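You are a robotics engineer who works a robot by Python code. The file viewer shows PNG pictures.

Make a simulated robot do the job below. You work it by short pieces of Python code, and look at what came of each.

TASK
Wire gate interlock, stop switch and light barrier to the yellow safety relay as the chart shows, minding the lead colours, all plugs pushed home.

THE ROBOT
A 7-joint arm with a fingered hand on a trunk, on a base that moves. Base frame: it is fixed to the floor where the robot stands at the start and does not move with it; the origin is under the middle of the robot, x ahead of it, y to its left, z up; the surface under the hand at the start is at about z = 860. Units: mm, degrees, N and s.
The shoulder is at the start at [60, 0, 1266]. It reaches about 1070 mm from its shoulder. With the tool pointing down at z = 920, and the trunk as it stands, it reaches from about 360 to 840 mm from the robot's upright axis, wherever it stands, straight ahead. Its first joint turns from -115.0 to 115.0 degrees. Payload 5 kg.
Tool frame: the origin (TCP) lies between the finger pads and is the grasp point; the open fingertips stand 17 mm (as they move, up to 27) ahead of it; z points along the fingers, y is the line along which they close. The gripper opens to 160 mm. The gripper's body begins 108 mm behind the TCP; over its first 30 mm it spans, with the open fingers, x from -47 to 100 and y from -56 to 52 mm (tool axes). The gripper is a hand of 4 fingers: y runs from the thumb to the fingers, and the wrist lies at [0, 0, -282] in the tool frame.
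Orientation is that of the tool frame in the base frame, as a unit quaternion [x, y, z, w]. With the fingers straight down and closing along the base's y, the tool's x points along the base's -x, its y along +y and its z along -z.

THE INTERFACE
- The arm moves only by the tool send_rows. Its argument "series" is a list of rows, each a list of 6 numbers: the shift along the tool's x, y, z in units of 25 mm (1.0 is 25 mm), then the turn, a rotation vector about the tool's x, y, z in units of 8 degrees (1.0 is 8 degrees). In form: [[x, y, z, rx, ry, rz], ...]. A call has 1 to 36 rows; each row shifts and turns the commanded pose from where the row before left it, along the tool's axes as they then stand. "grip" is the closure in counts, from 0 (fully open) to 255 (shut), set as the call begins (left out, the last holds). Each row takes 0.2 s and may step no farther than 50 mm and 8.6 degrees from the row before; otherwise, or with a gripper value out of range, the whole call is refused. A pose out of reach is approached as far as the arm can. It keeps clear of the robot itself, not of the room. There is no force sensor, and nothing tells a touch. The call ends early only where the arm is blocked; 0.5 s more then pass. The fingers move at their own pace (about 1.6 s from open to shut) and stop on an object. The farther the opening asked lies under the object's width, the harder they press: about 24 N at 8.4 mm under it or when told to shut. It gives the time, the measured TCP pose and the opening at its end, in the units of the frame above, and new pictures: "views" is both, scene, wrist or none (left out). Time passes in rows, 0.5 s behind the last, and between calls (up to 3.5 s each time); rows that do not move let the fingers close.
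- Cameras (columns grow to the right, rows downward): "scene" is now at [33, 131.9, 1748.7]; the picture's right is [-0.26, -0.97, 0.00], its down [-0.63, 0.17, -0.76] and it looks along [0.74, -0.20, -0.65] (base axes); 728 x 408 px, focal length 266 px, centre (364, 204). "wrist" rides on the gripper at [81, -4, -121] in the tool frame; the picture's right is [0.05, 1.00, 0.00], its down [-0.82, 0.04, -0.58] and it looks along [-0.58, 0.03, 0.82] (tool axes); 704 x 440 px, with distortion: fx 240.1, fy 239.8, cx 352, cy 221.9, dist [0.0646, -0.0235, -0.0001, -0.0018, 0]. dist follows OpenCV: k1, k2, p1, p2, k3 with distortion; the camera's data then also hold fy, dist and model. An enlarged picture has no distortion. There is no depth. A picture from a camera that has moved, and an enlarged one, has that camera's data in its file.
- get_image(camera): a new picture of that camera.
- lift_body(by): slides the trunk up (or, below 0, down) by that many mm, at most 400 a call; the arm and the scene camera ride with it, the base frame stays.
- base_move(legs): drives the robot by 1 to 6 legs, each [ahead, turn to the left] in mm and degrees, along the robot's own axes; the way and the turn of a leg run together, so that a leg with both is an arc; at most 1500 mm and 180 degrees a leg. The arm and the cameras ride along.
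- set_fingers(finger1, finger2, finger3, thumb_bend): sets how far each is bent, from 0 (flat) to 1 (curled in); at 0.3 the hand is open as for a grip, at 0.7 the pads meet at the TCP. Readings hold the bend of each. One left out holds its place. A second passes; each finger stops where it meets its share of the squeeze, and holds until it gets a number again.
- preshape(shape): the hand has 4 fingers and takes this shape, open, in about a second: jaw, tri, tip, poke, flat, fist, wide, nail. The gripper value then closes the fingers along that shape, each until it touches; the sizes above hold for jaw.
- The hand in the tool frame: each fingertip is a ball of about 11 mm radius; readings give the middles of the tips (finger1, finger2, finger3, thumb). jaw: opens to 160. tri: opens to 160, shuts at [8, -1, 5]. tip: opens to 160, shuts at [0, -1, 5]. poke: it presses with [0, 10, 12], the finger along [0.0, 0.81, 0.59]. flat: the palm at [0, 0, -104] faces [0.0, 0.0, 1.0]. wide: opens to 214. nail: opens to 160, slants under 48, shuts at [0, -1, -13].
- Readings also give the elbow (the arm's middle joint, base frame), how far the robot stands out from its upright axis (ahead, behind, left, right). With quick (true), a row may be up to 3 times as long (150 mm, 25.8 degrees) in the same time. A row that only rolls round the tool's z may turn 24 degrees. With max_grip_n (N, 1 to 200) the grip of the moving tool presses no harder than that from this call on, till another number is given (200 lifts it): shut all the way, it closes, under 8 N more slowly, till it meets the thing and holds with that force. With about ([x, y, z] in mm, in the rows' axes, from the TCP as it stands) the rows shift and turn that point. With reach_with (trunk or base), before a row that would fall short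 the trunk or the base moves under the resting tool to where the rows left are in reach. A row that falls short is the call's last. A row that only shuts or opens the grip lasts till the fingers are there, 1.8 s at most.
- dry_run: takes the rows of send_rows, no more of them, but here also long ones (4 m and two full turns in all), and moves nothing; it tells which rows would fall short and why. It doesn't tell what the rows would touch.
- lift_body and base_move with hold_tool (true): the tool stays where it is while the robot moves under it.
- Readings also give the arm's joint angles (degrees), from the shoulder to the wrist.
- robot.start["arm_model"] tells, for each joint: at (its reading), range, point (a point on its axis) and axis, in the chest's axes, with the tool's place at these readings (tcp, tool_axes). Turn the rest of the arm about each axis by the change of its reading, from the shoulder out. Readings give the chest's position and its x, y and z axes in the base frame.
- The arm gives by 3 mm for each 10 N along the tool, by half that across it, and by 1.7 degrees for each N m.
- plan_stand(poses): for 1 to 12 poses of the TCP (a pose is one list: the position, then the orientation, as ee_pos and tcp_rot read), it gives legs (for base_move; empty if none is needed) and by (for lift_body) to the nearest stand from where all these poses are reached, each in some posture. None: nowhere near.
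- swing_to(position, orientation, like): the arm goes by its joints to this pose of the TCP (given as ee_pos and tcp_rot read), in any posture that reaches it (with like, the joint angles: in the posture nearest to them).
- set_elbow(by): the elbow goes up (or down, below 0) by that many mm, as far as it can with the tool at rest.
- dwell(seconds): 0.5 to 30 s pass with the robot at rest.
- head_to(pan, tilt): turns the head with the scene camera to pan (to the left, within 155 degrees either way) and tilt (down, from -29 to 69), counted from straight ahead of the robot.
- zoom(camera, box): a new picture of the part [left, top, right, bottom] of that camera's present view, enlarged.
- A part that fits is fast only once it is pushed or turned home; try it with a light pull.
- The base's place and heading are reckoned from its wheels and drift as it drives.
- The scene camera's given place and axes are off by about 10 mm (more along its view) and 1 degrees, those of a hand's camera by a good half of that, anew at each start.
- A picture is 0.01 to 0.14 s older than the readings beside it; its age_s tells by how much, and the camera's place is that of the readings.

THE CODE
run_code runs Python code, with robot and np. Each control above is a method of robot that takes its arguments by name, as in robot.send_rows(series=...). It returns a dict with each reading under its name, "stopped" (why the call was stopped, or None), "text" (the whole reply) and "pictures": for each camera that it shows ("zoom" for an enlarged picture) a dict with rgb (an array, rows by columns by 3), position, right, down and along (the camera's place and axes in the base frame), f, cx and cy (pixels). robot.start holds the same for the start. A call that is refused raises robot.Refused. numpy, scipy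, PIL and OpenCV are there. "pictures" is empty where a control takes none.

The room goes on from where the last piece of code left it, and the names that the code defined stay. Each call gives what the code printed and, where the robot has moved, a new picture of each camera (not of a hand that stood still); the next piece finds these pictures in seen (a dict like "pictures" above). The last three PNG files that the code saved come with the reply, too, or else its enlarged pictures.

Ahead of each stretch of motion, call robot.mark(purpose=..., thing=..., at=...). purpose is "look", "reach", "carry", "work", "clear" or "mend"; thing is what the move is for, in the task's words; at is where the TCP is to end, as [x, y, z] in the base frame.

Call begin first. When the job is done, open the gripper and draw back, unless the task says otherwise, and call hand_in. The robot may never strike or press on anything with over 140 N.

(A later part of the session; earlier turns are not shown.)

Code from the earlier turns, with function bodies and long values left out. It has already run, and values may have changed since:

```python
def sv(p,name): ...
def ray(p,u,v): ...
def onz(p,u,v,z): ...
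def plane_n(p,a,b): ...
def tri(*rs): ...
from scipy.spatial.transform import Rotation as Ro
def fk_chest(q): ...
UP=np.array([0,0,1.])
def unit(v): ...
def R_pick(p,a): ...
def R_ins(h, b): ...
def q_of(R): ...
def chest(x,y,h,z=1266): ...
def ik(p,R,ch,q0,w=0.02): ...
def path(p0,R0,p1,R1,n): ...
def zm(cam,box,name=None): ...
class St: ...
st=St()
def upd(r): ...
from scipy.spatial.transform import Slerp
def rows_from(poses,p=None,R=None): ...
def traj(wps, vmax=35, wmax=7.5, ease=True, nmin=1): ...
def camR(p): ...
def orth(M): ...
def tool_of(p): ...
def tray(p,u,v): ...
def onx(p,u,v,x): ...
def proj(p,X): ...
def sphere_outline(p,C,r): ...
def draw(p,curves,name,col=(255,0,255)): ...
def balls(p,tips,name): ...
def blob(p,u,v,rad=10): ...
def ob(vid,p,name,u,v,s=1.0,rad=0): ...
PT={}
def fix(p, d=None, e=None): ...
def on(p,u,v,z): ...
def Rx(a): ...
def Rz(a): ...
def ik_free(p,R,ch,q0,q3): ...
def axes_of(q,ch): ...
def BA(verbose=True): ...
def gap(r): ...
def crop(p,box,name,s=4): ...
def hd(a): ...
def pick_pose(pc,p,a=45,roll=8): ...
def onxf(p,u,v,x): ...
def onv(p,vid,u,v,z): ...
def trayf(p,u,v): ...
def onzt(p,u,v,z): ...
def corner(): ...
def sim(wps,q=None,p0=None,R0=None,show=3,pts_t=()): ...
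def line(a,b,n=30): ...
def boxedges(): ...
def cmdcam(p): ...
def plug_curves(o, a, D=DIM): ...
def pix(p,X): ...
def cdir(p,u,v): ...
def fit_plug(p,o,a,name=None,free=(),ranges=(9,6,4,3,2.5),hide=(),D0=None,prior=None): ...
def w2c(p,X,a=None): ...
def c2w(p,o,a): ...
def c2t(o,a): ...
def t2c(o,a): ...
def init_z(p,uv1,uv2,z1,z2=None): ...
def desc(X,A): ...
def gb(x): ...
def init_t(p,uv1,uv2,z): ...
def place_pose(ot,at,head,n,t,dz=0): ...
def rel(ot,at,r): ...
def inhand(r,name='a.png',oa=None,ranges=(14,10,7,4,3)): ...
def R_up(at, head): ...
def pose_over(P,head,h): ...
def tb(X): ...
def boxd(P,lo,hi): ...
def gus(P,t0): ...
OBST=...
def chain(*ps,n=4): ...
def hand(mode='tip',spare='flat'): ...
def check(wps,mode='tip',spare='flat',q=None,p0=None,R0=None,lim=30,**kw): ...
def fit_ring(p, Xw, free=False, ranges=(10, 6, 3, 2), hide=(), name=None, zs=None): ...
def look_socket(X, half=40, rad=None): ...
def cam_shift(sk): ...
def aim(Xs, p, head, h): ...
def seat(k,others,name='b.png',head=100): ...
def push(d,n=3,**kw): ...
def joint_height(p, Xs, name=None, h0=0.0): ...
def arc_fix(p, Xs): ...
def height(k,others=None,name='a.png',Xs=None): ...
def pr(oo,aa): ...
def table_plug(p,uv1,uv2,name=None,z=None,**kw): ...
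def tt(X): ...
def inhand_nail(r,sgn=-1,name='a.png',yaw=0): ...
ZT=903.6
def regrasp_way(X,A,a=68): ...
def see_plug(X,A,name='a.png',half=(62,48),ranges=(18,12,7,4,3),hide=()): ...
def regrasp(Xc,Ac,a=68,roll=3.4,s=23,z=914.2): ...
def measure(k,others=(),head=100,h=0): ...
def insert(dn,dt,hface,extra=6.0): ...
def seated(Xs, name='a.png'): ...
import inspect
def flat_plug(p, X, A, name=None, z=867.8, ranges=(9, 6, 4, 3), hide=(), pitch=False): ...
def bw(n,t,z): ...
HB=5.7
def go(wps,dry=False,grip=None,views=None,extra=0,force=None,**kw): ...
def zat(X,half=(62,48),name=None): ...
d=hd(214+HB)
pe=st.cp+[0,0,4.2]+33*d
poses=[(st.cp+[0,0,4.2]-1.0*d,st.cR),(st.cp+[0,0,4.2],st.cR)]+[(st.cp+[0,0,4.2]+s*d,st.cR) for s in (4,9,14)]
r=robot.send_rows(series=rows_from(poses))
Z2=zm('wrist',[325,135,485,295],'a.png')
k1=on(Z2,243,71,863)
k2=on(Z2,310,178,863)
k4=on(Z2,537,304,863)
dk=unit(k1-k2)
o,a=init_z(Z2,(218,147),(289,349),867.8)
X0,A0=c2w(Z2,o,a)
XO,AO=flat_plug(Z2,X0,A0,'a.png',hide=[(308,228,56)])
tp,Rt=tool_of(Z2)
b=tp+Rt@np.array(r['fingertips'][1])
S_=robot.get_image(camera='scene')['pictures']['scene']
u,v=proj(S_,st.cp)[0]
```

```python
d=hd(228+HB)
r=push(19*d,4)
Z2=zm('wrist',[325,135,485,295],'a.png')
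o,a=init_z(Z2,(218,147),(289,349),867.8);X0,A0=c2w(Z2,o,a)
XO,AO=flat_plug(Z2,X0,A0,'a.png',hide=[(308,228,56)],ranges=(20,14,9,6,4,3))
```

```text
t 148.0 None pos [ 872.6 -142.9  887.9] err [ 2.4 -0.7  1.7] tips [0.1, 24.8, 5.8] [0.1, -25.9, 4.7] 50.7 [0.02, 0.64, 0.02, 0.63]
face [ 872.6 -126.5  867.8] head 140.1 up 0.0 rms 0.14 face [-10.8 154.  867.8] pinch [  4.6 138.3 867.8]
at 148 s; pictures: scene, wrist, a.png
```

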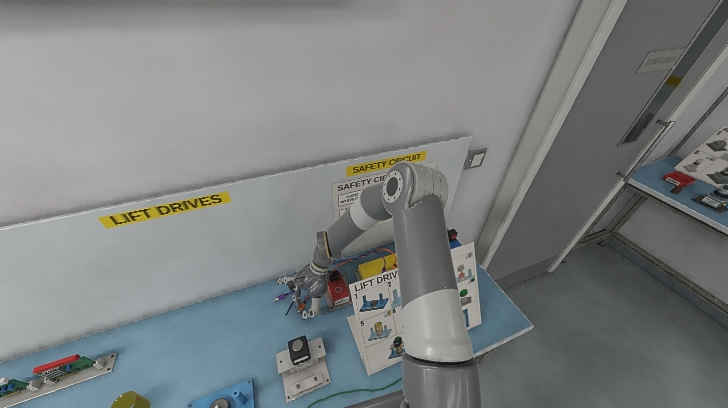

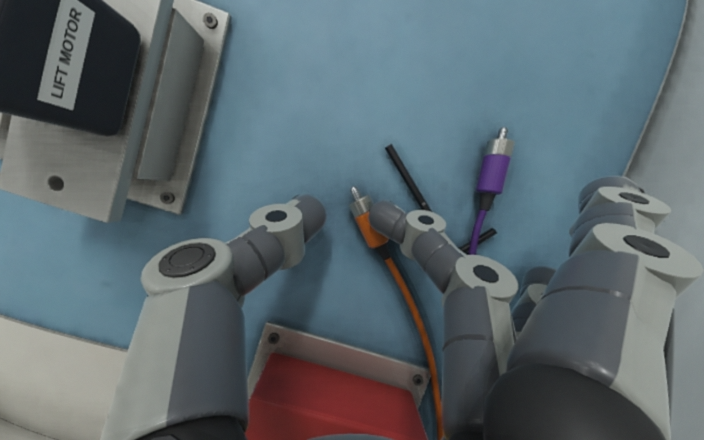

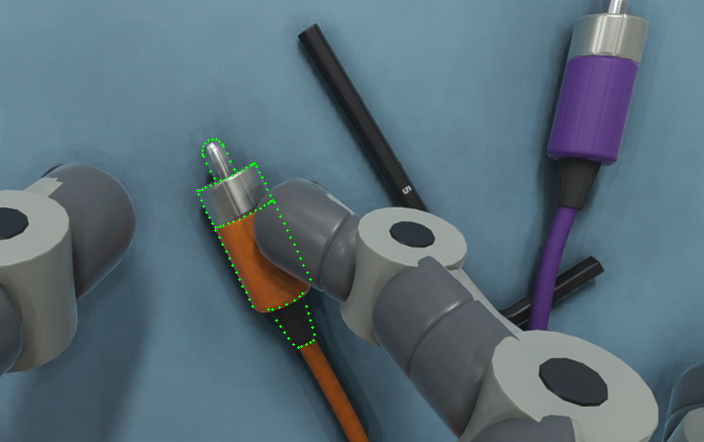

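```python
Rn=R_pick(hd(139),0);c=XO-22*AO
robot.mark(purpose='reach',thing='loose plug of the orange lead',at=[float(c[0]),float(c[1]),860.3])
wps=[(st.cp+[0,0,16]+3*hd(50),st.cR),([c[0],c[1],930],Rn)]
check(wps,'open',lim=45)
r=go(wps,vmax=20,wmax=7)
r=robot.preshape(shape='nail');upd(r);print(r['fingertips'])
r=go([([c[0],c[1],905],Rn)],grip=214,vmax=6,force=200)
Z2=zat(c,(70,50))
XO,AO=flat_plug(Z2,XO,AO,'a.png',ranges=(25,16,9,6,4,3))
tp,Rt=tool_of(Z2);print((tp-st.cp).round(1))
```

```text
8 rows; ik err 0.0 q end [-12.  43.  15. 106. -29.  38. -22.] min|q6| 38.0 {'panel': (31, 3, [-30.0, 124.0, -14.0]), 'table': (24, 0, [0.0, -93.0, 4.0]), 'motor': (16, 0, [0.0, -93.0, 4.0]), 'gate': (43, 7, [0.0, -93.0, 4.0])}
t 150.2 pos [ 890.5 -141.3  930.2] err [ 1.  -0.7  0.2] rot err [ 0.17 -0.19 -0.22] q [-11.8  43.   14.6 106.3 -28.2  37.9 -21.9] 
 bend [0.02, 0.64, 0.02, 0.63] tips [[29.7, 125.1, -14.2], [-0.2, 22.7, 6.1], [-30.1, 125.1, -15.4], [0.1, -25.9, 4.7]] gap 48.6 elbow [687.3, -280.4, 1522.4]
[[29.7, 125.1, -14.2], [0.0, 88.7, 6.9], [-30.1, 125.1, -15.4], [0.4, -88.1, 6.2]]
t 153.6 pos [ 890.9 -141.9  905.3] err [ 1.4 -1.3  0.3] rot err [ 0.07 -0.15 -0.22] q [-12.6  45.8  13.5 105.8 -28.4  35.2 -20.3] 
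 bend [0.02, 0.67, 0.02, 0.5] tips [[29.7, 125.1, -14.2], [-0.1, 27.1, -11.8], [-30.1, 125.1, -15.4], [0.2, -44.3, 0.5]] gap 72.5 elbow [695.3, -272.1, 1508.7]
face [ 877.6 -128.   867.8] head 136.0 up 0.0 rms 0.57 face [ -6.  151.9 867.8] pinch [  8.3 135.2 867.8]
[-0.4  0.7  0.4]
at 155 s; pictures: scene, wrist, a.png
```

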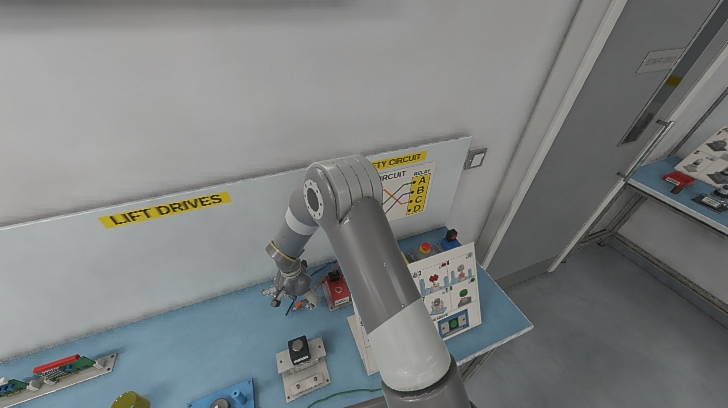

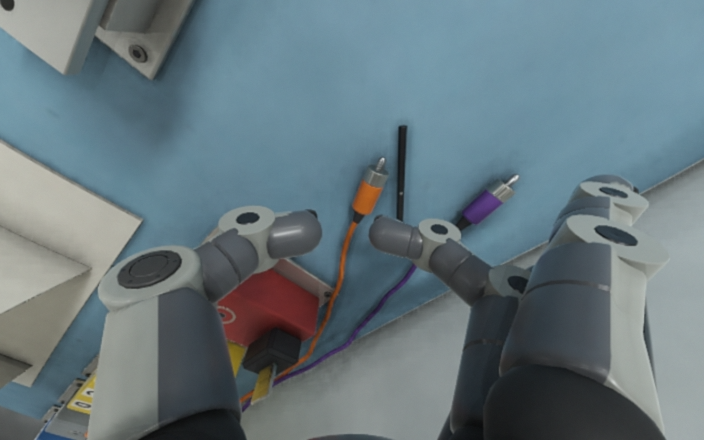

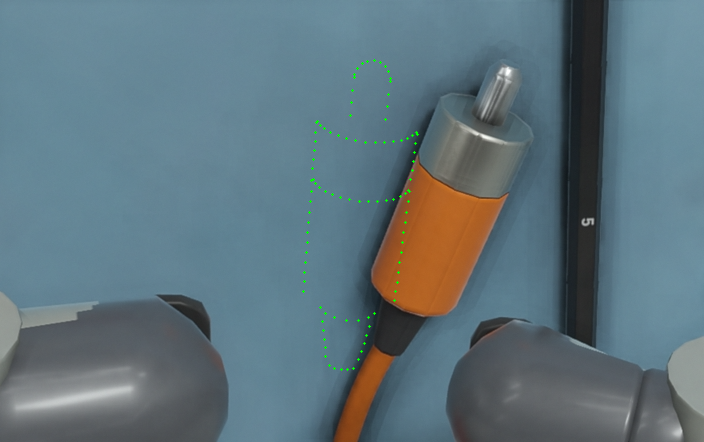

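```python
o,a=init_z(Z2,(506,75),(384,350),867.8);X0,A0=c2w(Z2,o,a)
XO,AO=flat_plug(Z2,X0,A0,'a.png',ranges=(14,9,6,4,3))
k1=on(Z2,588,10,863);k2=on(Z2,581,330,863);dk=unit(k1-k2);nk=np.cross(-UP,dk)
print('key heading',np.degrees(np.arctan2(dk[1],dk[0])).round(1),gb(k1),gb(k2))
yO=np.cross(-UP,AO)
for s in (18,22,26): print(s,((k1-(XO-s*AO))@nk/(yO@nk)).round(1))
r=robot.dry_run(series=[[0,0,0,0,0,0]]);print(r['text'])
S_=robot.get_image(camera='scene')['pictures']['scene']
u,v=proj(S_,st.cp+[0,0,10])[0]
zm('scene',[u-26,v-16,u+26,v+14],'b.png');
```

```text
face [ 888.5 -113.1  867.8] head 122.9 up 0.0 rms 0.43 face [  6.3 165.7 867.8] pinch [ 16.4 146.2 867.8]
key heading 147.3 [  5.8 186.7 863. ] [ 51.4 150.5 863. ]
18 25.8
22 27.7
26 29.5
every row is in reach
fingertips at the last pose, as now bent (base frame): [[948.0, -30.0, 919.0], [906.0, -124.0, 918.0], [995.0, -68.0, 920.0], [874.0, -161.0, 919.0]]
at 155 s; pictures: scene, wrist, a.png, b.png
```

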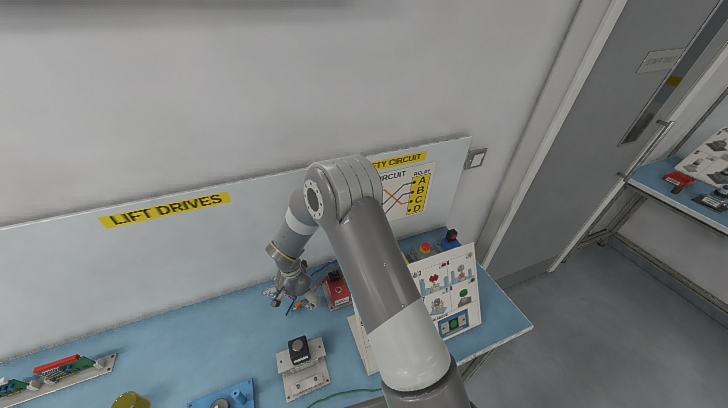

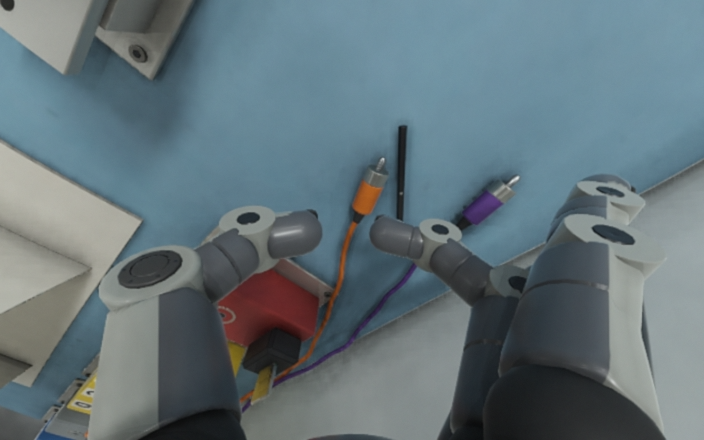

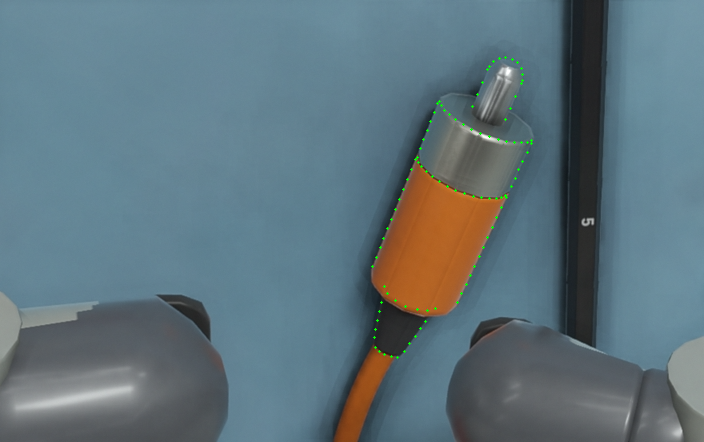

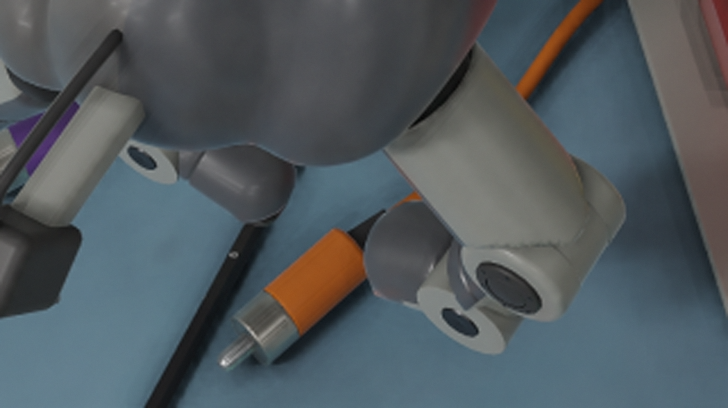

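```python
tp,Rt=tool_of(Z2);off=tp-st.cp;off[2]=0
for nm,uv in dict(f_in=(472,345),f_c=(484,321),t_in=(209,335),t_c=(199,303)).items():
    o_,d_=c2t(np.zeros(3),cdir(Z2,*uv));print(nm,[(o_+d_*(z-o_[2])/d_[2]).round(1) for z in (-2,0,2)])
Rn=R_pick(AO,0)@Rx(-4);yO=np.cross(-UP,AO)
c=XO-21*AO-off-2.0*yO;pg=np.array([c[0],c[1],861.8])
print(Rn[:,1].round(2),gb(pg))
check([(pg+[0,0,16],Rn),(pg,Rn)],'nail',lim=25)
r=go([(pg+[0,0,17],Rn),(pg,Rn)],vmax=11,wmax=5)
Z3=zat(XO-18*AO,(70,50))
X3,A3=flat_plug(Z3,XO,AO,'a.png',ranges=(14,9,6,4,3))
o,a=w2c(Z3,X3,A3);ot,at=c2t(o,a);print(ot.round(1),at.round(2),(ot-21*at).round(1))
```

```text
f_in [array([ 2.4, 15.8, -2. ]), array([ 1. , 16.1,  0. ]), array([-0.4, 16.4,  2. ])]
f_c [array([ 6.2, 16.9, -2. ]), array([ 4.9, 17.3,  0. ]), array([ 3.6, 17.6,  2. ])]
t_in [array([  2.1, -18.9,  -2. ]), array([  0.7, -19.2,   0. ]), array([ -0.7, -19.4,   2. ])]
t_c [array([  7., -20.,  -2.]), array([  5.7, -20.3,   0. ]), array([  4.4, -20.6,   2. ])]
[0.84 0.54 0.07] [ 14.5 145.3 861.8]
5 rows; ik err 0.0 q end [-17.  50.   9. 105. -22.  25.  -4.] min|q6| 25.0 {'panel': (14, 4, [-30.0, 124.0, -14.0]), 'table': (2, 4, [0.0, -26.0, -14.0])}
t 156.7 pos [ 900.5 -132.4  862.1] err [1.8 0.2 0.3] rot err [ 0.08  0.05 -0.16] q [-16.3  50.4   8.8 105.2 -22.2  25.1  -4.5] 
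 bend [0.03, 0.69, 0.02, 0.54] tips [[30.3, 122.2, -12.3], [0.6, 23.1, -11.4], [-29.9, 123.5, -12.3], [0.2, -25.9, -14.4]] gap 49.1 elbow [710.9, -249.2, 1482.4]
face [ 887.4 -113.4  867.8] head 122.7 up 0.0 rms 0.87 face [  5.2 165.5 867.8] pinch [ 15.2 145.9 867.8]
[22.2  1.4 -6.2] [1. 0. 0.] [ 1.2  1.4 -6.3]
at 157 s; pictures: scene, wrist, a.png
```

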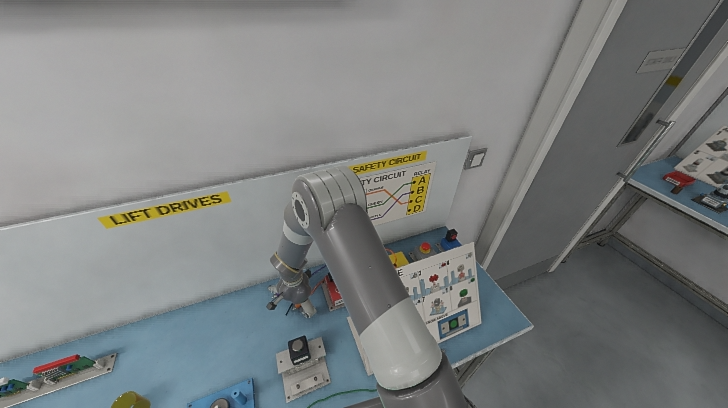

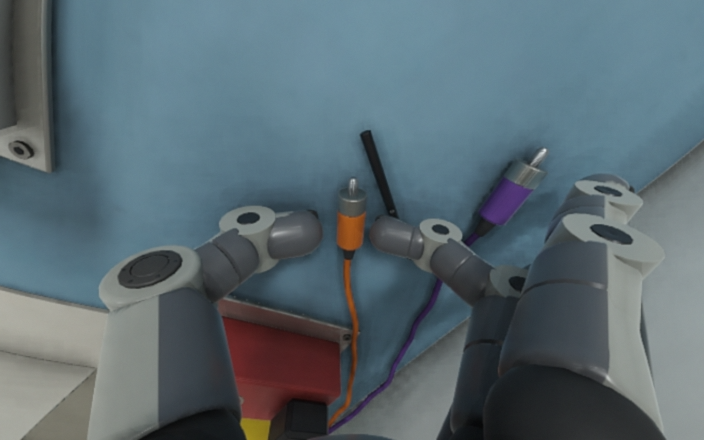

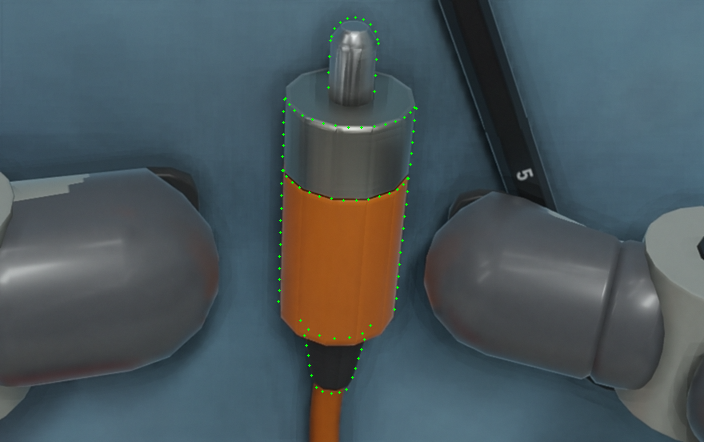

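```python
r=robot.send_rows(series=[[0.]*6],grip=255,max_grip_n=5);upd(r);print(r['time_s'],r['fingertips'],gap(r))
if gap(r)>37:
    r=robot.send_rows(series=[[0.]*6]*2);upd(r);print(r['time_s'],r['fingertips'],gap(r))
if 28<gap(r)<38:
    robot.mark(purpose='carry',thing='orange plug, to the gate interlock',at=[float(x) for x in st.cp+[0,0,60]])
    r=push([0,0,48],6)
    ot,at=inhand_nail(r,1,'a.png');print(rel(ot,at,r))
```

```text
158.2 [[30.0, 111.2, -3.0], [0.1, 13.1, -12.1], [-30.9, 111.0, -3.7], [-0.2, -18.4, -14.4]] 31.6
t 160.2 None pos [ 898.1 -133.8  909.6] err [-0.6 -1.2 -0.2] tips [0.1, 13.1, -12.1] [-0.2, -18.4, -14.4] 31.6 [0.16, 0.73, 0.15, 0.57]
in hand [20.3 -3.5 -4.4] [ 1.   -0.03 -0.02] 0.55
pinch s -20.2 off [-0.2  0.2 -9.3] tilt 91.2 yaw -1.9
at 160 s; pictures: scene, wrist, a.png
```

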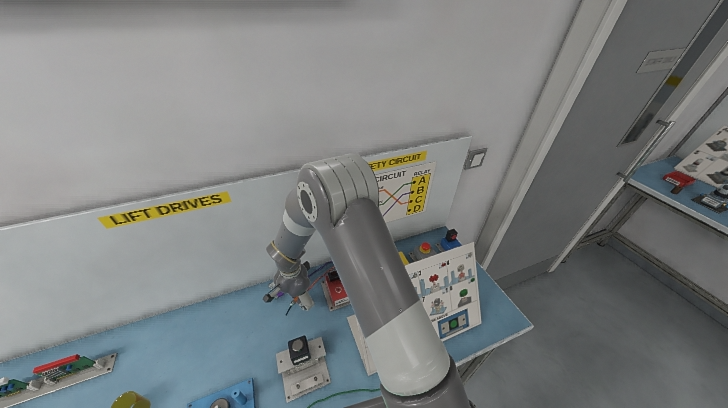

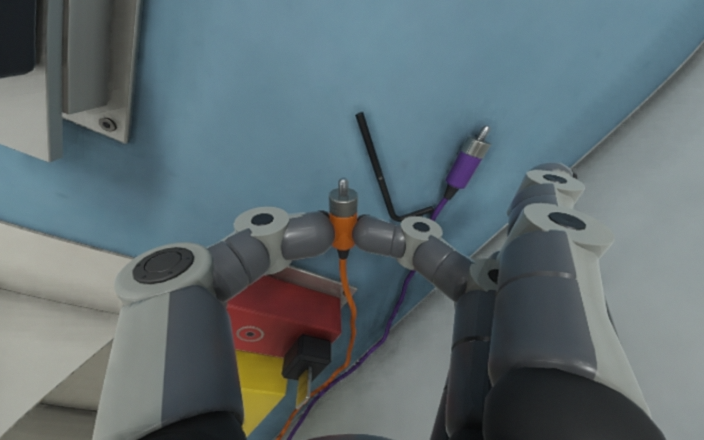

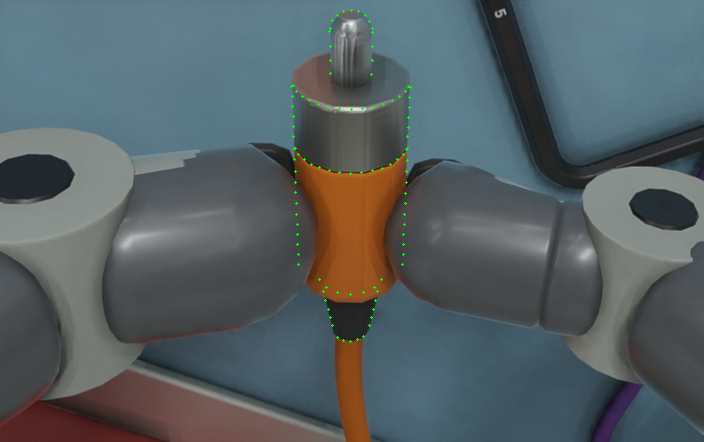

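```python
def hand(mode='tip',spare='flat'):
    S=[[0,y,-135,40] for y in (-17,12)]+[[x,25,-128,28] for x in (-22,22)]+chain([0,0,-160,40],[0,0,-225,42])+[[85,-4,-122,22]]+chain([40,-4,-135,9],[80,-4,-125,9])
    for x in (-30,30):
        S+=chain([x,45,-105,14],[x,84,-66,14],[x,109,-35,12],[x,124,-14,12]) if spare!='bent' else []
        S+=chain([x,45,-105,14],[x,73,-57,14],[x,88,-20,12],[x,94,5,12]) if spare!='flat' else []
    if mode=='tip': S+=chain([0,45,-105,14],[0,55,-50,14],[0,36,-14,12],[0,22,6,11])+chain([0,-42,-108,15],[0,-62,-50,15],[0,-39,-16,12],[0,-25,4,12])
    if mode=='nail': S+=chain([0,45,-105,14],[0,70,-50,14],[0,45,-20,12],[0,23,-12,11])+chain([0,-42,-108,15],[0,-72,-50,15],[0,-50,-20,12],[0,-26,-14,12])
    if mode=='held': S+=chain([0,45,-105,14],[0,64,-49,16],[0,39,-18,15],[0,16,-12,11])+chain([0,-42,-108,15],[0,-68,-48,17],[0,-44,-18,16],[0,-20,-14,13])
    if mode=='open': S+=chain([0,45,-105,14],[0,73,-57,14],[0,86,-20,12],[0,91,6,12])+chain([0,-42,-108,15],[0,-71,-56,15],[0,-86,-21,12],[0,-93,4,13])
    return np.array(S,float)
st.ot,st.at=ot,at
Cb=(np.array(r['fingertips'][1])+r['fingertips'][3])/2+[0,-0.2,0];print(Cb)
def piv(Cn,head,a,d,z,Cb=None):
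    # the ball line's middle d beyond the corner Cn along the heading, at height z; hand tilted by a
    R=R_pick(hd(head+HB),a);P=Cn+d*hd(head+HB);P[2]=z
    return P-R@Cb,R
Cn=corner();H1=128
wps=[(bw(-12,88,960),R_pick(hd(124+HB),0)),piv(Cn,H1,0,0,941,Cb)]
q=check(wps,'held','both',lim=30)
for a_,d_,z_ in ((0,0,920.8),(35,0,912.5),(40,0,912.5),(35,18,898),(40,18,898),(30,18,896)):
    p_,R_=piv(Cn,H1,a_,d_,z_,Cb);print(a_,d_,z_,end=': ');check([(p_,R_)],'held','both',q=q,p0=p_+[0,0,.1],R0=R_,lim=25)
```

```text
[ -0.05  -2.85 -13.25]
7 rows; ik err 0.0 q end [ -1.  38.  13. 117. -26.  31. -26.] min|q6| 31.0 {'panel': (19, 0, [-30.0, 124.0, -14.0]), 'gate': (27, 6, [0.0, 16.0, -12.0])}
0 0 920.8: 1 rows; ik err 0.0 q end [ -2.  41.  12. 116. -26.  29. -24.] min|q6| 29.0 {'gate': (8, 0, [0.0, 16.0, -12.0])}
35 0 912.5: 1 rows; ik err 0.0 q end [ 22.  60.  28.  95. -19.  65. -63.] min|q6| 65.0 {'table': (8, 0, [-30.0, 94.0, 5.0]), 'gate': (3, 0, [0.0, -20.0, -14.0]), 'gatehead': (-5, 0, [-30.0, 54.0, -89.0])}
40 0 912.5: 1 rows; ik err 0.0 q end [ 23.  63.  29.  91. -19.  71. -67.] min|q6| 71.0 {'table': (7, 0, [-30.0, 94.0, 5.0]), 'gate': (2, 0, [0.0, -20.0, -14.0]), 'gatehead': (-11, 0, [-30.0, 54.0, -89.0])}
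35 18 898: 1 rows; ik err 0.0 q end [ 21.  61.  29.  97. -18.  62. -61.] min|q6| 62.0 {'table': (-6, 0, [-30.0, 94.0, 5.0]), 'gate': (11, 0, [0.0, -20.0, -14.0]), 'gatehead': (-1, 0, [-30.0, 45.0, -105.0])}
40 18 898: 1 rows; ik err 0.0 q end [ 22.  64.  29.  93. -18.  68. -65.] min|q6| 68.0 {'table': (-7, 0, [-30.0, 94.0, 5.0]), 'gate': (8, 0, [-30.0, 64.0, -73.0]), 'gatehead': (-7, 0, [-30.0, 45.0, -105.0])}
30 18 896: 1 rows; ik err 0.0 q end [ 20.  58.  28. 100. -18.  56. -57.] min|q6| 56.0 {'table': (-7, 0, [-30.0, 94.0, 5.0]), 'gate': (11, 0, [0.0, -20.0, -14.0]), 'gatehead': (6, 0, [-30.0, 45.0, -105.0])}
at 160 s; pictures: none, as the robot has not moved
```

```python
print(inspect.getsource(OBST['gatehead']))
OBST['gatehead']=lambda P:boxd(P,[37,-20,900],[68,20,927])
OBST['gatekey']=lambda P:boxd(P,[49,-12,920],[55,12,949])
for H1 in (132,138):
  for a_,d_,z_ in ((35,0,912.5),(30,18,897),(35,18,898)):
    p_,R_=piv(Cn,H1,a_,d_,z_,Cb);print(H1,a_,d_,z_,'spare low z',(p_+R_@np.array([-30,111,-3.5]))[2].round(1),end=': ');check([(p_,R_)],'held','both',q=q,p0=p_+[0,0,.1],R0=R_,lim=25)
```

```text
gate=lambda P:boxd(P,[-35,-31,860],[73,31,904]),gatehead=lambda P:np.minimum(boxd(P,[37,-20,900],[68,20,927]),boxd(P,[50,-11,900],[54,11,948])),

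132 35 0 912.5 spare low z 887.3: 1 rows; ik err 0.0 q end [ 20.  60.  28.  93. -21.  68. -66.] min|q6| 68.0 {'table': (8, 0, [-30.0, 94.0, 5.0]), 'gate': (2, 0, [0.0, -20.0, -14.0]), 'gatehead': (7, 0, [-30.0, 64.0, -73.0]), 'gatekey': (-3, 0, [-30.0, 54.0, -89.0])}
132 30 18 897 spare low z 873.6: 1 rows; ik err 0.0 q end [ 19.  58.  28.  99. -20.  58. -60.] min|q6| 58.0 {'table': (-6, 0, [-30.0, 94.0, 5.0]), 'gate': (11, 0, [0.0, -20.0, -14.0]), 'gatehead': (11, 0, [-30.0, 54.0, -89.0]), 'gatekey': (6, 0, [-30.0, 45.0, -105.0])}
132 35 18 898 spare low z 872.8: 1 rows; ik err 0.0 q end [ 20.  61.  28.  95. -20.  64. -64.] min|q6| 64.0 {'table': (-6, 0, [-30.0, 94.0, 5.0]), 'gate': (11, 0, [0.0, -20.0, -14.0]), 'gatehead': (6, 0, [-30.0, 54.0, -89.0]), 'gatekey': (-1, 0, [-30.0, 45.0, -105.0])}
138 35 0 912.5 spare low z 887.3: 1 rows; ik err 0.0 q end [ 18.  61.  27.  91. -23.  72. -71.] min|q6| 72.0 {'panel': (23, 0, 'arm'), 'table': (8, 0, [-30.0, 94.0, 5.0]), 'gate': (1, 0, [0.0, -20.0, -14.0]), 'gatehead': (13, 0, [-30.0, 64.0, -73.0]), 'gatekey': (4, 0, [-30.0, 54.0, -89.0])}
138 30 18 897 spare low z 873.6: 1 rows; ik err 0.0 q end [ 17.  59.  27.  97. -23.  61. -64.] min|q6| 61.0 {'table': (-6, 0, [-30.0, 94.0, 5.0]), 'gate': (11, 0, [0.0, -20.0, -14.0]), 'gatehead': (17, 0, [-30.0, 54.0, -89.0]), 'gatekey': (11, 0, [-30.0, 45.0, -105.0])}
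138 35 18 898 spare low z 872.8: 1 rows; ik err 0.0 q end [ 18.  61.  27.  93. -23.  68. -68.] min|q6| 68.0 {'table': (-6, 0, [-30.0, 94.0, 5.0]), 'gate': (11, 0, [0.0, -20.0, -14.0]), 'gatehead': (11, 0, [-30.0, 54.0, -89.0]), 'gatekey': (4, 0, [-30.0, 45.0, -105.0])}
at 160 s; pictures: none, as the robot has not moved
```

```python
H1=140
wps=[(bw(-12,88,955),R_pick(hd(130+HB),0)),piv(Cn,H1,0,0,938,Cb)]
robot.mark(purpose='carry',thing='orange plug, to the gate interlock',at=[float(x) for x in wps[-1][0]])
r=go(wps,vmax=25)
def inh(r,name='a.png',ranges=(12,8,5,3),oa=None):
    Q=zm('wrist',[285,165,402,275]);o,a=t2c(*(oa or (st.ot,st.at)));hide=[]
    for t,rad in ((r['fingertips'][1],12),(r['fingertips'][3],13.5)):
        c,_=t2c(t,[0,0,1]);u,v=pix(Q,c[None])[0];hide.append((u,v,rad*Q['f']/c[2]))
    o,a,D,rms=fit_plug(Q,o,a,name,ranges=ranges,hide=hide);st.ot,st.at=c2t(o,a);st.Q=Q
    print('face',st.ot.round(2),rel(st.ot,st.at,r),'rms',round(rms,2))
inh(r)
p,u,v=look_socket(PT['G']);Xg=fit_ring(p,on(p,u,v,PT['G'][2]),name='b.png');tp,Rt=tool_of(p)
print('G seen',(Xg-PT['G']).round(1),'tool',(tp-st.cp).round(1),'G by command',(st.cp+st.cR@Rt.T@(Xg-tp)-PT['G']).round(1))
```

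```text
t 162.1 pos [ 864.  -250.5  924.3] err [ 1.  -1.4 -0.5] rot err [ 0.07  0.22 -0.25] q [  0.8  39.1  15.2 116.7 -29.4  31.1 -34.5] 
 bend [0.16, 0.73, 0.15, 0.57] tips [[29.4, 104.8, -0.1], [0.1, 13.1, -12.1], [-29.6, 108.5, -0.6], [-0.2, -18.4, -14.4]] gap 31.6 elbow [674.9, -341.0, 1538.9]
face [20.63 -4.23 -3.15] pinch s -20.8 off [ 0.1  0.2 -9.9] tilt 89.6 yaw -3.8 rms 0.65
G seen [-0.6 -0.4 -1.1] tool [-0.5 -0.5 -0.6] G by command [ 0.2  0.3 -0.4]
at 163 s; pictures: scene, wrist, a.png, b.png
```

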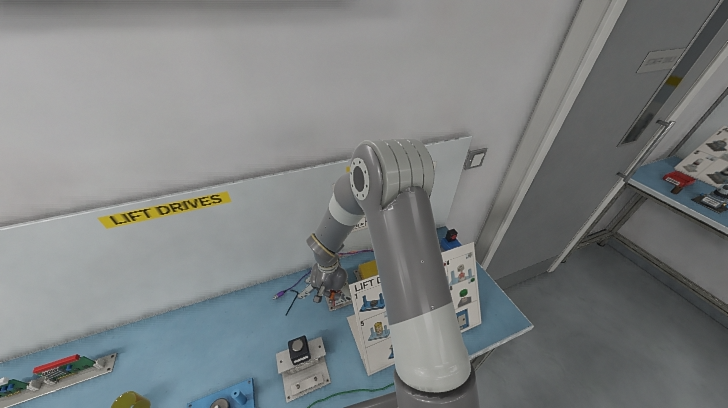

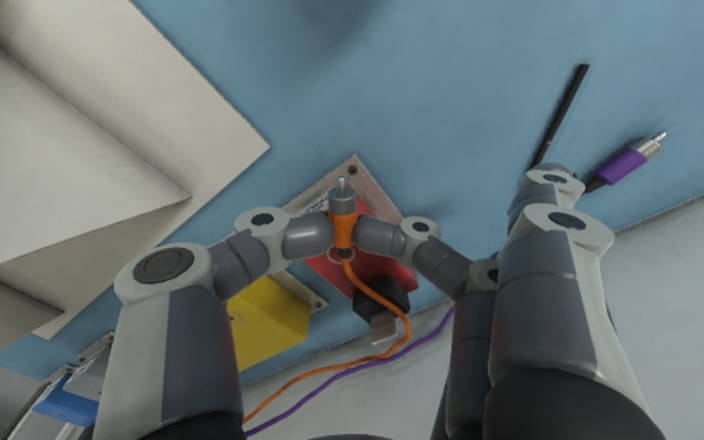

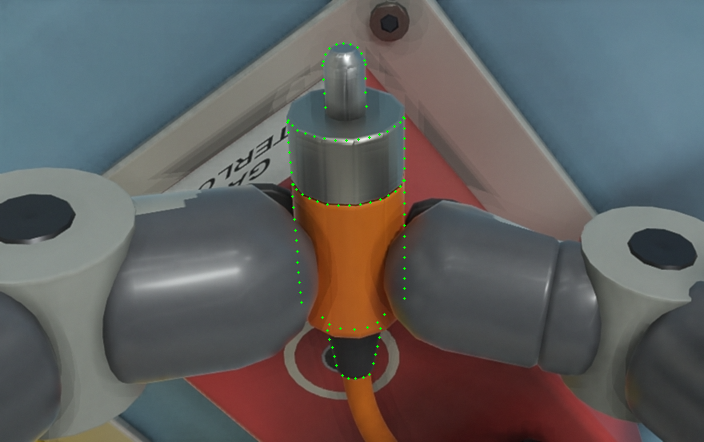

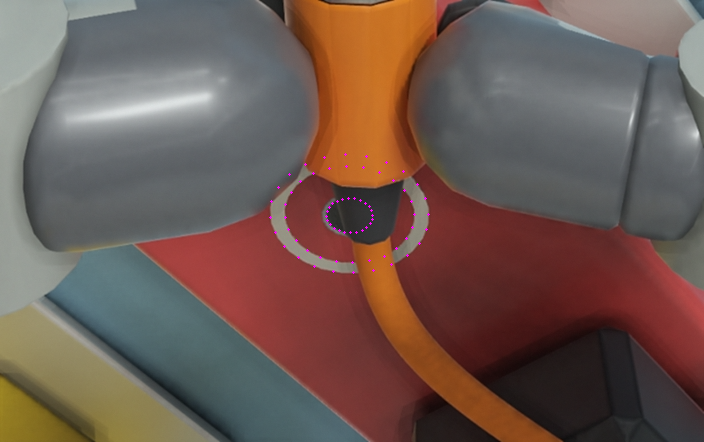

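```python
Q=zm('wrist',[260,140,430,300]);q_=cmdcam(Q)
def seg(a,b,n=40): return np.linspace(a,b,n)
cs=[seg(bw(-34.3,30.7,ZT),bw(73,30.7,ZT)),seg(bw(-34.3,30.7,ZT),bw(-34.3,-30.7,ZT)),seg(bw(-34.3,-30.7,ZT),bw(73,-30.7,ZT)),seg(bw(-34.3,30.7,ZT),bw(-34.3,30.7,864),12)]
draw(Q,[proj(q_,c) for c in cs],'a.png',(0,255,0))
```

```text
at 163 s; pictures: a.png
```

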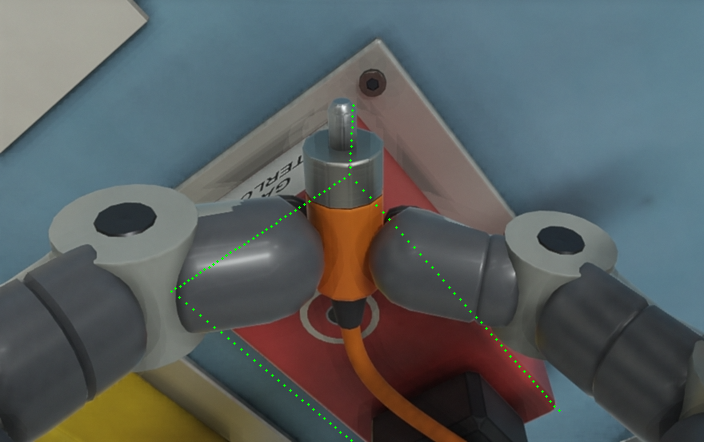

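```python
robot.mark(purpose='work',thing='orange plug, stood up in the pinch against the gate box corner',at=[float(x) for x in piv(Cn,H1,30,-2,913,Cb)[0]])
r=go([piv(Cn,H1,0,-2,920.6,Cb)],vmax=9)
r=go([piv(Cn,H1,15,-2,917,Cb),piv(Cn,H1,30,-2,913.5,Cb)],wmax=5,force=2,grip=255)
st.at=unit([np.cos(np.radians(30)),0,np.sin(np.radians(30))]);st.ot=Cb+4*np.array([-.5,0,.87])+22*st.at
inh(r,ranges=(18,12,8,5,3))
```

```text
t 164.2 pos [ 866.  -248.8  908.1] err [1.3 1.4 0.8] rot err [ 0.03  0.11 -0.25] q [ -0.2  41.4  14.2 115.8 -29.7  29.4 -33.2] 
 bend [0.16, 0.74, 0.15, 0.57] tips [[29.4, 104.8, -0.1], [0.1, 13.1, -12.1], [-29.6, 108.5, -0.6], [-0.2, -18.4, -14.4]] gap 31.6 elbow [684.3, -333.8, 1531.3]
t 166.2 pos [ 862.2 -248.6  907.8] err [ 3.  -2.1  5.7] rot err [ 0.01 -0.27 -0.4 ] q [ 18.5  58.1  28.8  94.2 -26.5  66.7 -66. ] 
 bend [0.1, 0.73, 0.1, 0.57] tips [[29.9, 113.1, -5.6], [0.1, 14.4, -12.3], [-29.6, 112.5, -5.4], [-0.2, -18.8, -15.4]] gap 33.3 elbow [733.3, -438.1, 1439.6]
face [17.1  -3.58  4.4 ] pinch s -24.0 off [ 3.6  0.3 -6.2] tilt 59.8 yaw -2.7 rms 0.39
at 166 s; pictures: scene, wrist, a.png
```

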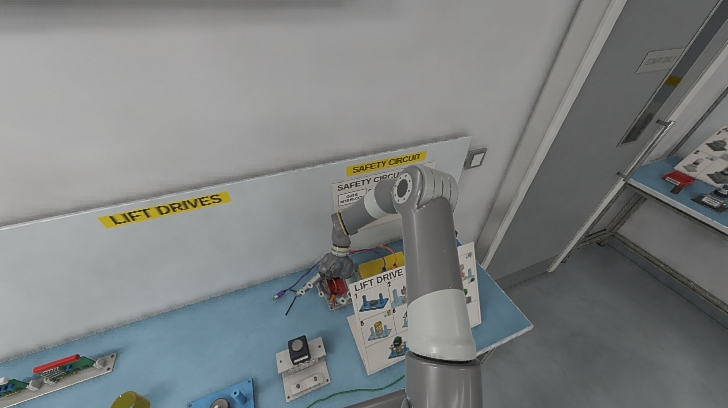

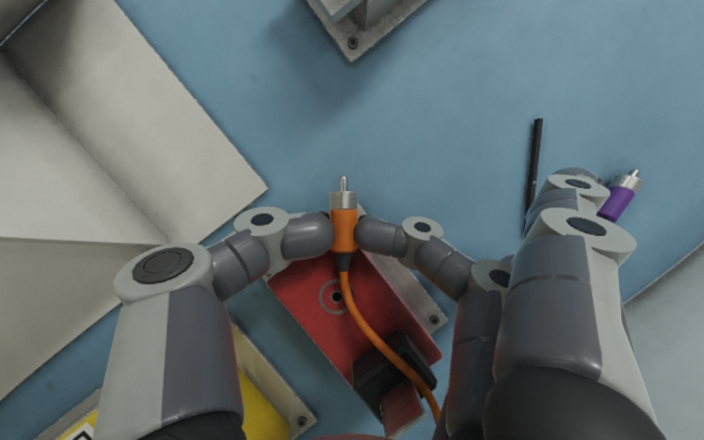

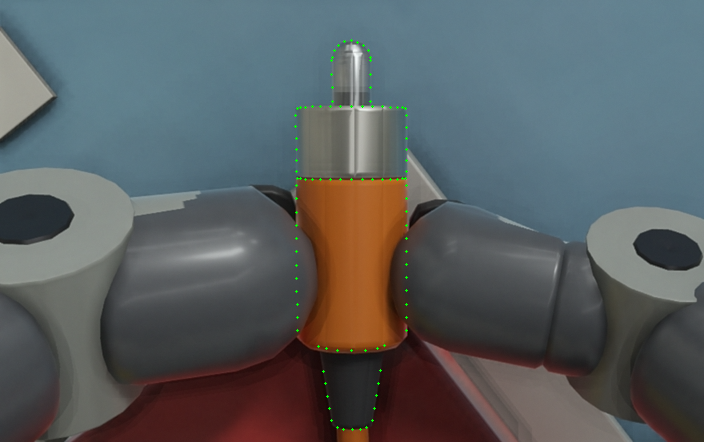

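```python
Cb=(np.array(r['fingertips'][1])+r['fingertips'][3])/2+[0,-0.2,0];print(Cb)
r=go([piv(Cn,H1,30,-2,921.5,Cb),piv(Cn,H1,30,14,921.5,Cb),piv(Cn,H1,30,17,914,Cb),piv(Cn,H1,30,17.3,908,Cb)],vmax=7,force=4,grip=255)
st.at=unit([np.cos(np.radians(48)),0,np.sin(np.radians(48))]);st.ot=Cb+7*np.array([-.74,0,.67])+25.5*st.at
inh(r,ranges=(20,14,9,5,3))
```

```text
[ -0.05  -2.4  -13.85]
t 168.0 pos [ 844.1 -236.6  896.4] err [ 1.3 -0.8  0.4] rot err [ 0.22 -0.07 -0.34] q [ 18.3  57.9  29.   97.4 -25.3  63.1 -64.2] 
 bend [0.08, 0.73, 0.14, 0.57] tips [[29.6, 116.1, -6.8], [0.0, 12.9, -11.9], [-30.3, 109.9, -3.9], [0.0, -19.0, -14.2]] gap 32.0 elbow [729.0, -438.7, 1440.1]
face [ 7.85 -5.11 12.47] pinch s -25.7 off [ 6.1 -0.7 -4.1] tilt 33.0 yaw -6.1 rms 0.84
at 168 s; pictures: scene, wrist, a.png
```

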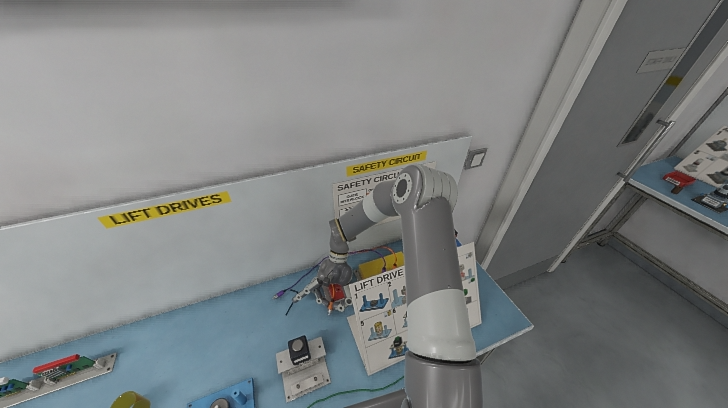

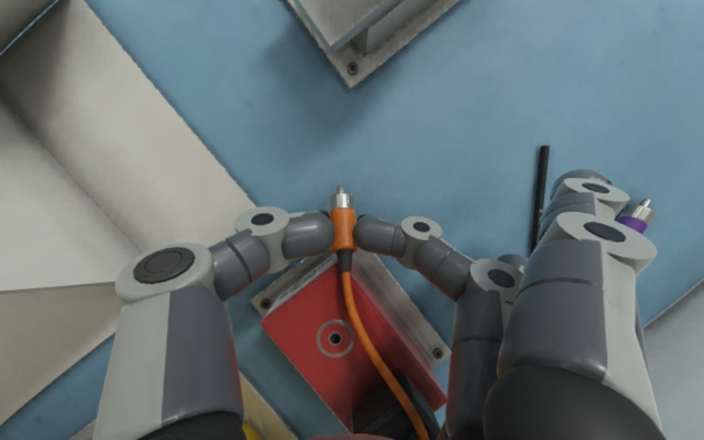

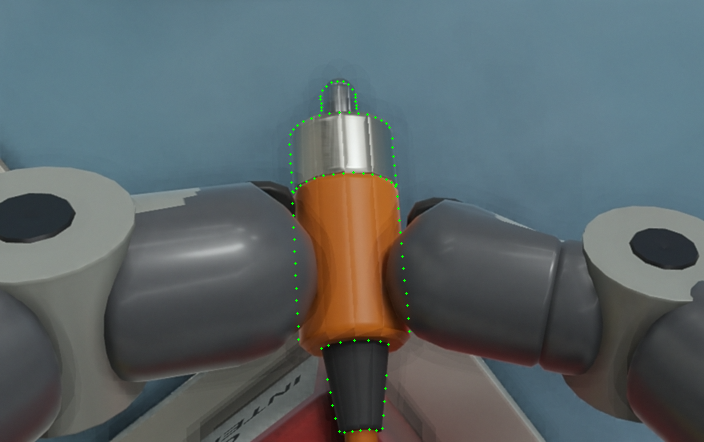

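```python
r=go([piv(Cn,H1,30,17.0,905,Cb)],vmax=2)
st.at=unit([np.cos(np.radians(66)),-0.1,np.sin(np.radians(66))]);st.ot=Cb+7.3*np.array([-.91,0,.41])+26.5*st.at
inh(r,ranges=(14,9,5,3))
for h_ in (135,145,155):
    p4,R4=pose_over(PT['G'],h_+HB,-1);print(h_,end=': ');check([(p4,R4)],'held','both',p0=p4+[0,0,.1],R0=R4,lim=30)
```

```text
t 169.2 pos [ 843.  -235.8  894. ] err [-0.   0.2  1. ] rot err [ 0.19 -0.18 -0.35] q [ 18.2  58.3  28.9  97.3 -25.4  62.8 -64.1] 
 bend [0.08, 0.73, 0.14, 0.58] tips [[29.6, 116.1, -6.8], [0.0, 12.9, -11.9], [-29.9, 110.1, -4.6], [0.0, -19.0, -14.2]] gap 32.0 elbow [731.6, -440.1, 1436.5]
face [ 3.59 -5.28 14.31] pinch s -26.5 off [ 7.1 -1.  -3.3] tilt 24.0 yaw -7.0 rms 0.87
135: 1 rows; ik err 0.0 q end [  29.   55.   51.  128. -126.   58.   34.] min|q6| 58.0 {'board': (20, 0, [0.0, 0.0, -225.0]), 'gate': (9, 0, [0.0, -44.0, -18.0]), 'gatehead': (12, 0, [0.0, 39.0, -18.0]), 'gatekey': (23, 0, [0.0, 39.0, -18.0])}
145: 1 rows; ik err 0.1 q end [  34.   56.   53.  130. -130.   55.   27.] min|q6| 55.0 {'board': (4, 0, [0.0, 0.0, -225.0]), 'gate': (9, 0, [0.0, -44.0, -18.0]), 'gatehead': (18, 0, [0.0, 31.0, -16.0])}
155: 1 rows; ik err 0.0 q end [  42.   62.   59.  131. -134.   57.   12.] min|q6| 57.0 {'board': (-8, 0, [0.0, 0.0, -225.0]), 'gate': (9, 0, [0.0, -44.0, -18.0]), 'gatehead': (23, 0, [0.0, 31.0, -16.0])}
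at 170 s; pictures: scene, wrist, a.png
```

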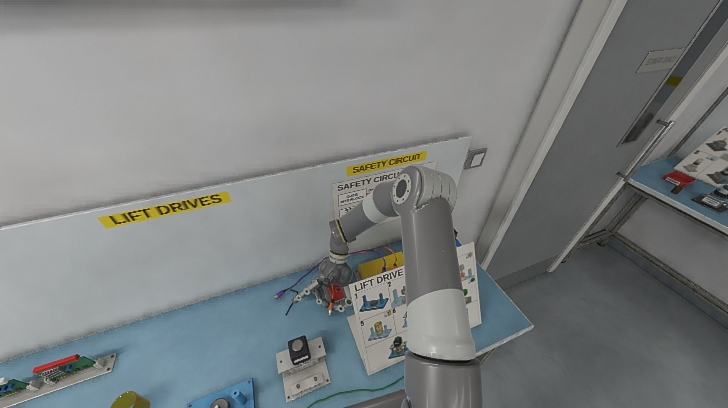

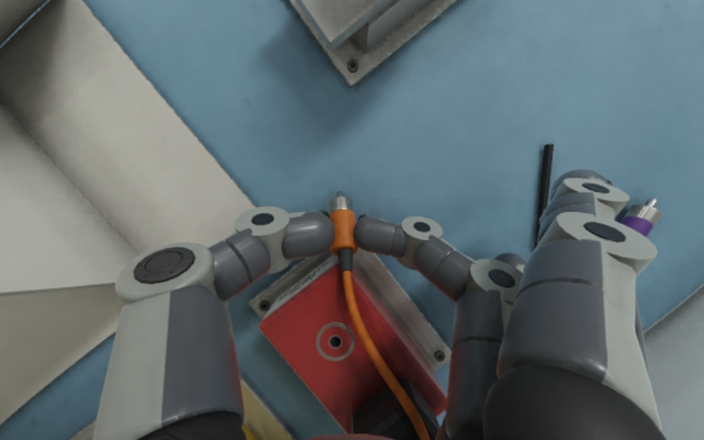

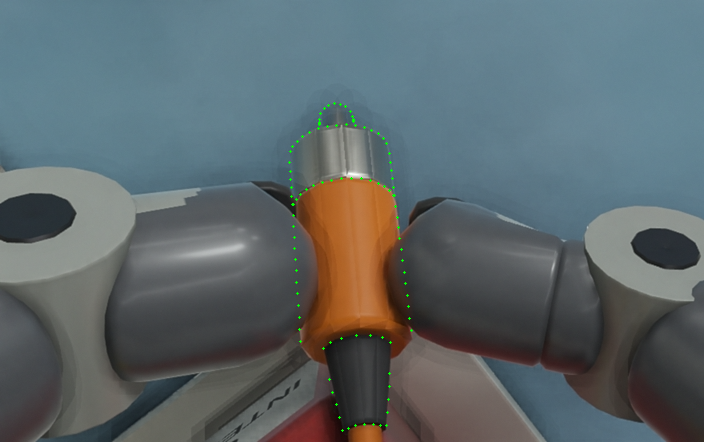

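```python
HG=132+HB
p4,R4=pose_over(PT['G'],HG,22)
Rm=Slerp([0,1],Ro.from_matrix([st.cR,R4]))
wps=[(st.cp+[0,0,26]+3*hd(H1+HB),Rm(0.15).as_matrix()),((st.cp+p4)/2*[1,1,0]+[0,0,p4[2]+3],Rm(0.6).as_matrix()),(p4,R4)]
check(wps,'held','both',lim=30)
for p_,R_ in traj(wps): print(gb(p_+R_@(st.ot+9.5*st.at)),end=' ')
robot.mark(purpose='carry',thing='orange plug, to the gate interlock',at=[float(x) for x in p4])
r=go(wps,force=10,grip=255,wmax=6.5)
inh(r,ranges=(14,9,5,3))
```

```text
10 rows; ik err 0.0 q end [-45.  39. -30. 128. -26.  -1.  -1.] min|q6| 1.0 {'board': (28, 9, [0.0, 0.0, -203.0]), 'table': (15, 0, [-30.0, 94.0, 5.0]), 'gate': (16, 0, [0.0, -20.0, -14.0]), 'gatehead': (25, 9, [0.0, 31.0, -16.0]), 'gatekey': (23, 9, [0.0, 39.0, -18.0])}
[-69.7  55.4 887.8] [-68.6  55.  902.3] [-62.3  50.2 910.2] [-51.9  41.9 916.3] [-40.2  32.6 919.7] [-30.1  24.4 919.8] [-20.4  16.6 919. ] [-10.7   8.8 918. ] [ -3.4   2.8 916.8] [  0.   0. 916.] t 172.4 pos [ 899.4 -276.4  940.7] err [ 0.5 -2.1  0.1] rot err [ 0.38 -0.12  0.01] q [-44.6  39.  -30.  128.2 -33.1  -2.1   6.9] 
 bend [0.27, 0.73, 0.26, 0.58] tips [[30.2, 94.8, 4.6], [0.0, 12.9, -11.9], [-30.5, 96.0, 4.4], [0.5, -17.9, -13.1]] gap 30.8 elbow [609.2, -168.6, 1541.6]
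face [ 6.91 -3.25  8.4 ] pinch s -21.7 off [ 2.9 -0.3 -1.5] tilt 26.3 yaw -2.7 rms 1.32
at 172 s; pictures: scene, wrist, a.png
```

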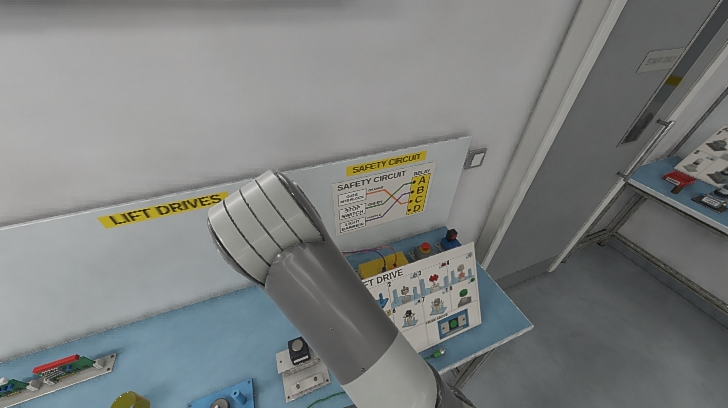

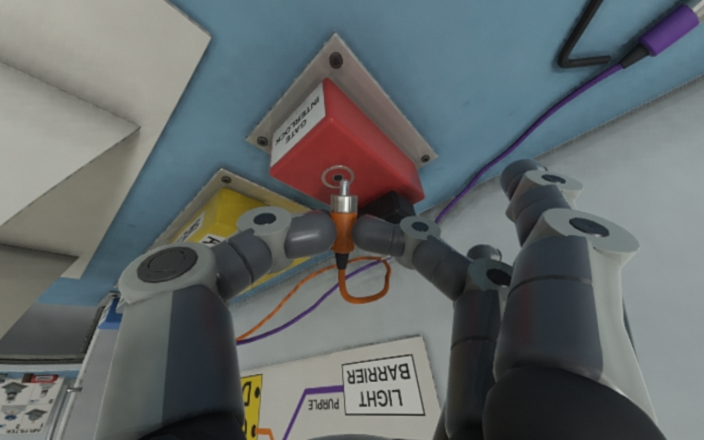

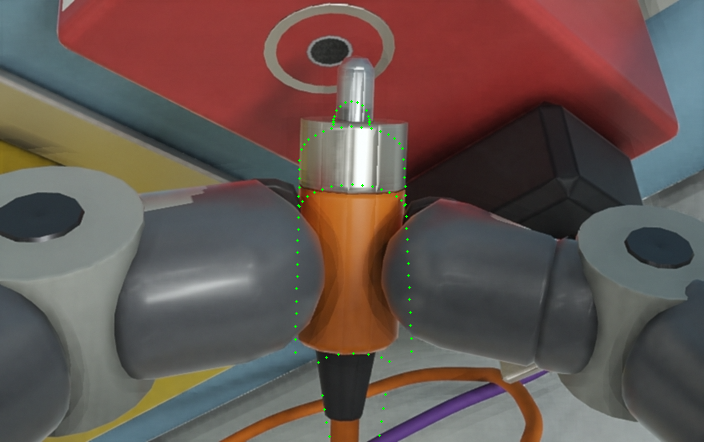

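```python
Cb=(np.array(r['fingertips'][1])+r['fingertips'][3])/2+[0,-0.2,0]
def tplug(tilt,off,s,yaw=0):
    t=np.radians(tilt);at=unit([np.sin(t),np.tan(np.radians(yaw)),np.cos(t)]);return Cb+off*np.array([-np.cos(t),0,np.sin(t)])+s*at,at
inh(r,ranges=(14,9,5,3),oa=tplug(62,9,23,1))
S_=robot.get_image(camera='scene')['pictures']['scene']
print(st.at, st.cR@st.at)
```

```text
face [13.94 -3.1   7.16] pinch s -20.5 off [  5.    0.5 -11.4] tilt 66.1 yaw -0.4 rms 0.39
[ 0.91450652 -0.00721834  0.40450676] [-0.46768229  0.48857872 -0.73658951]
at 172 s; pictures: a.png
```

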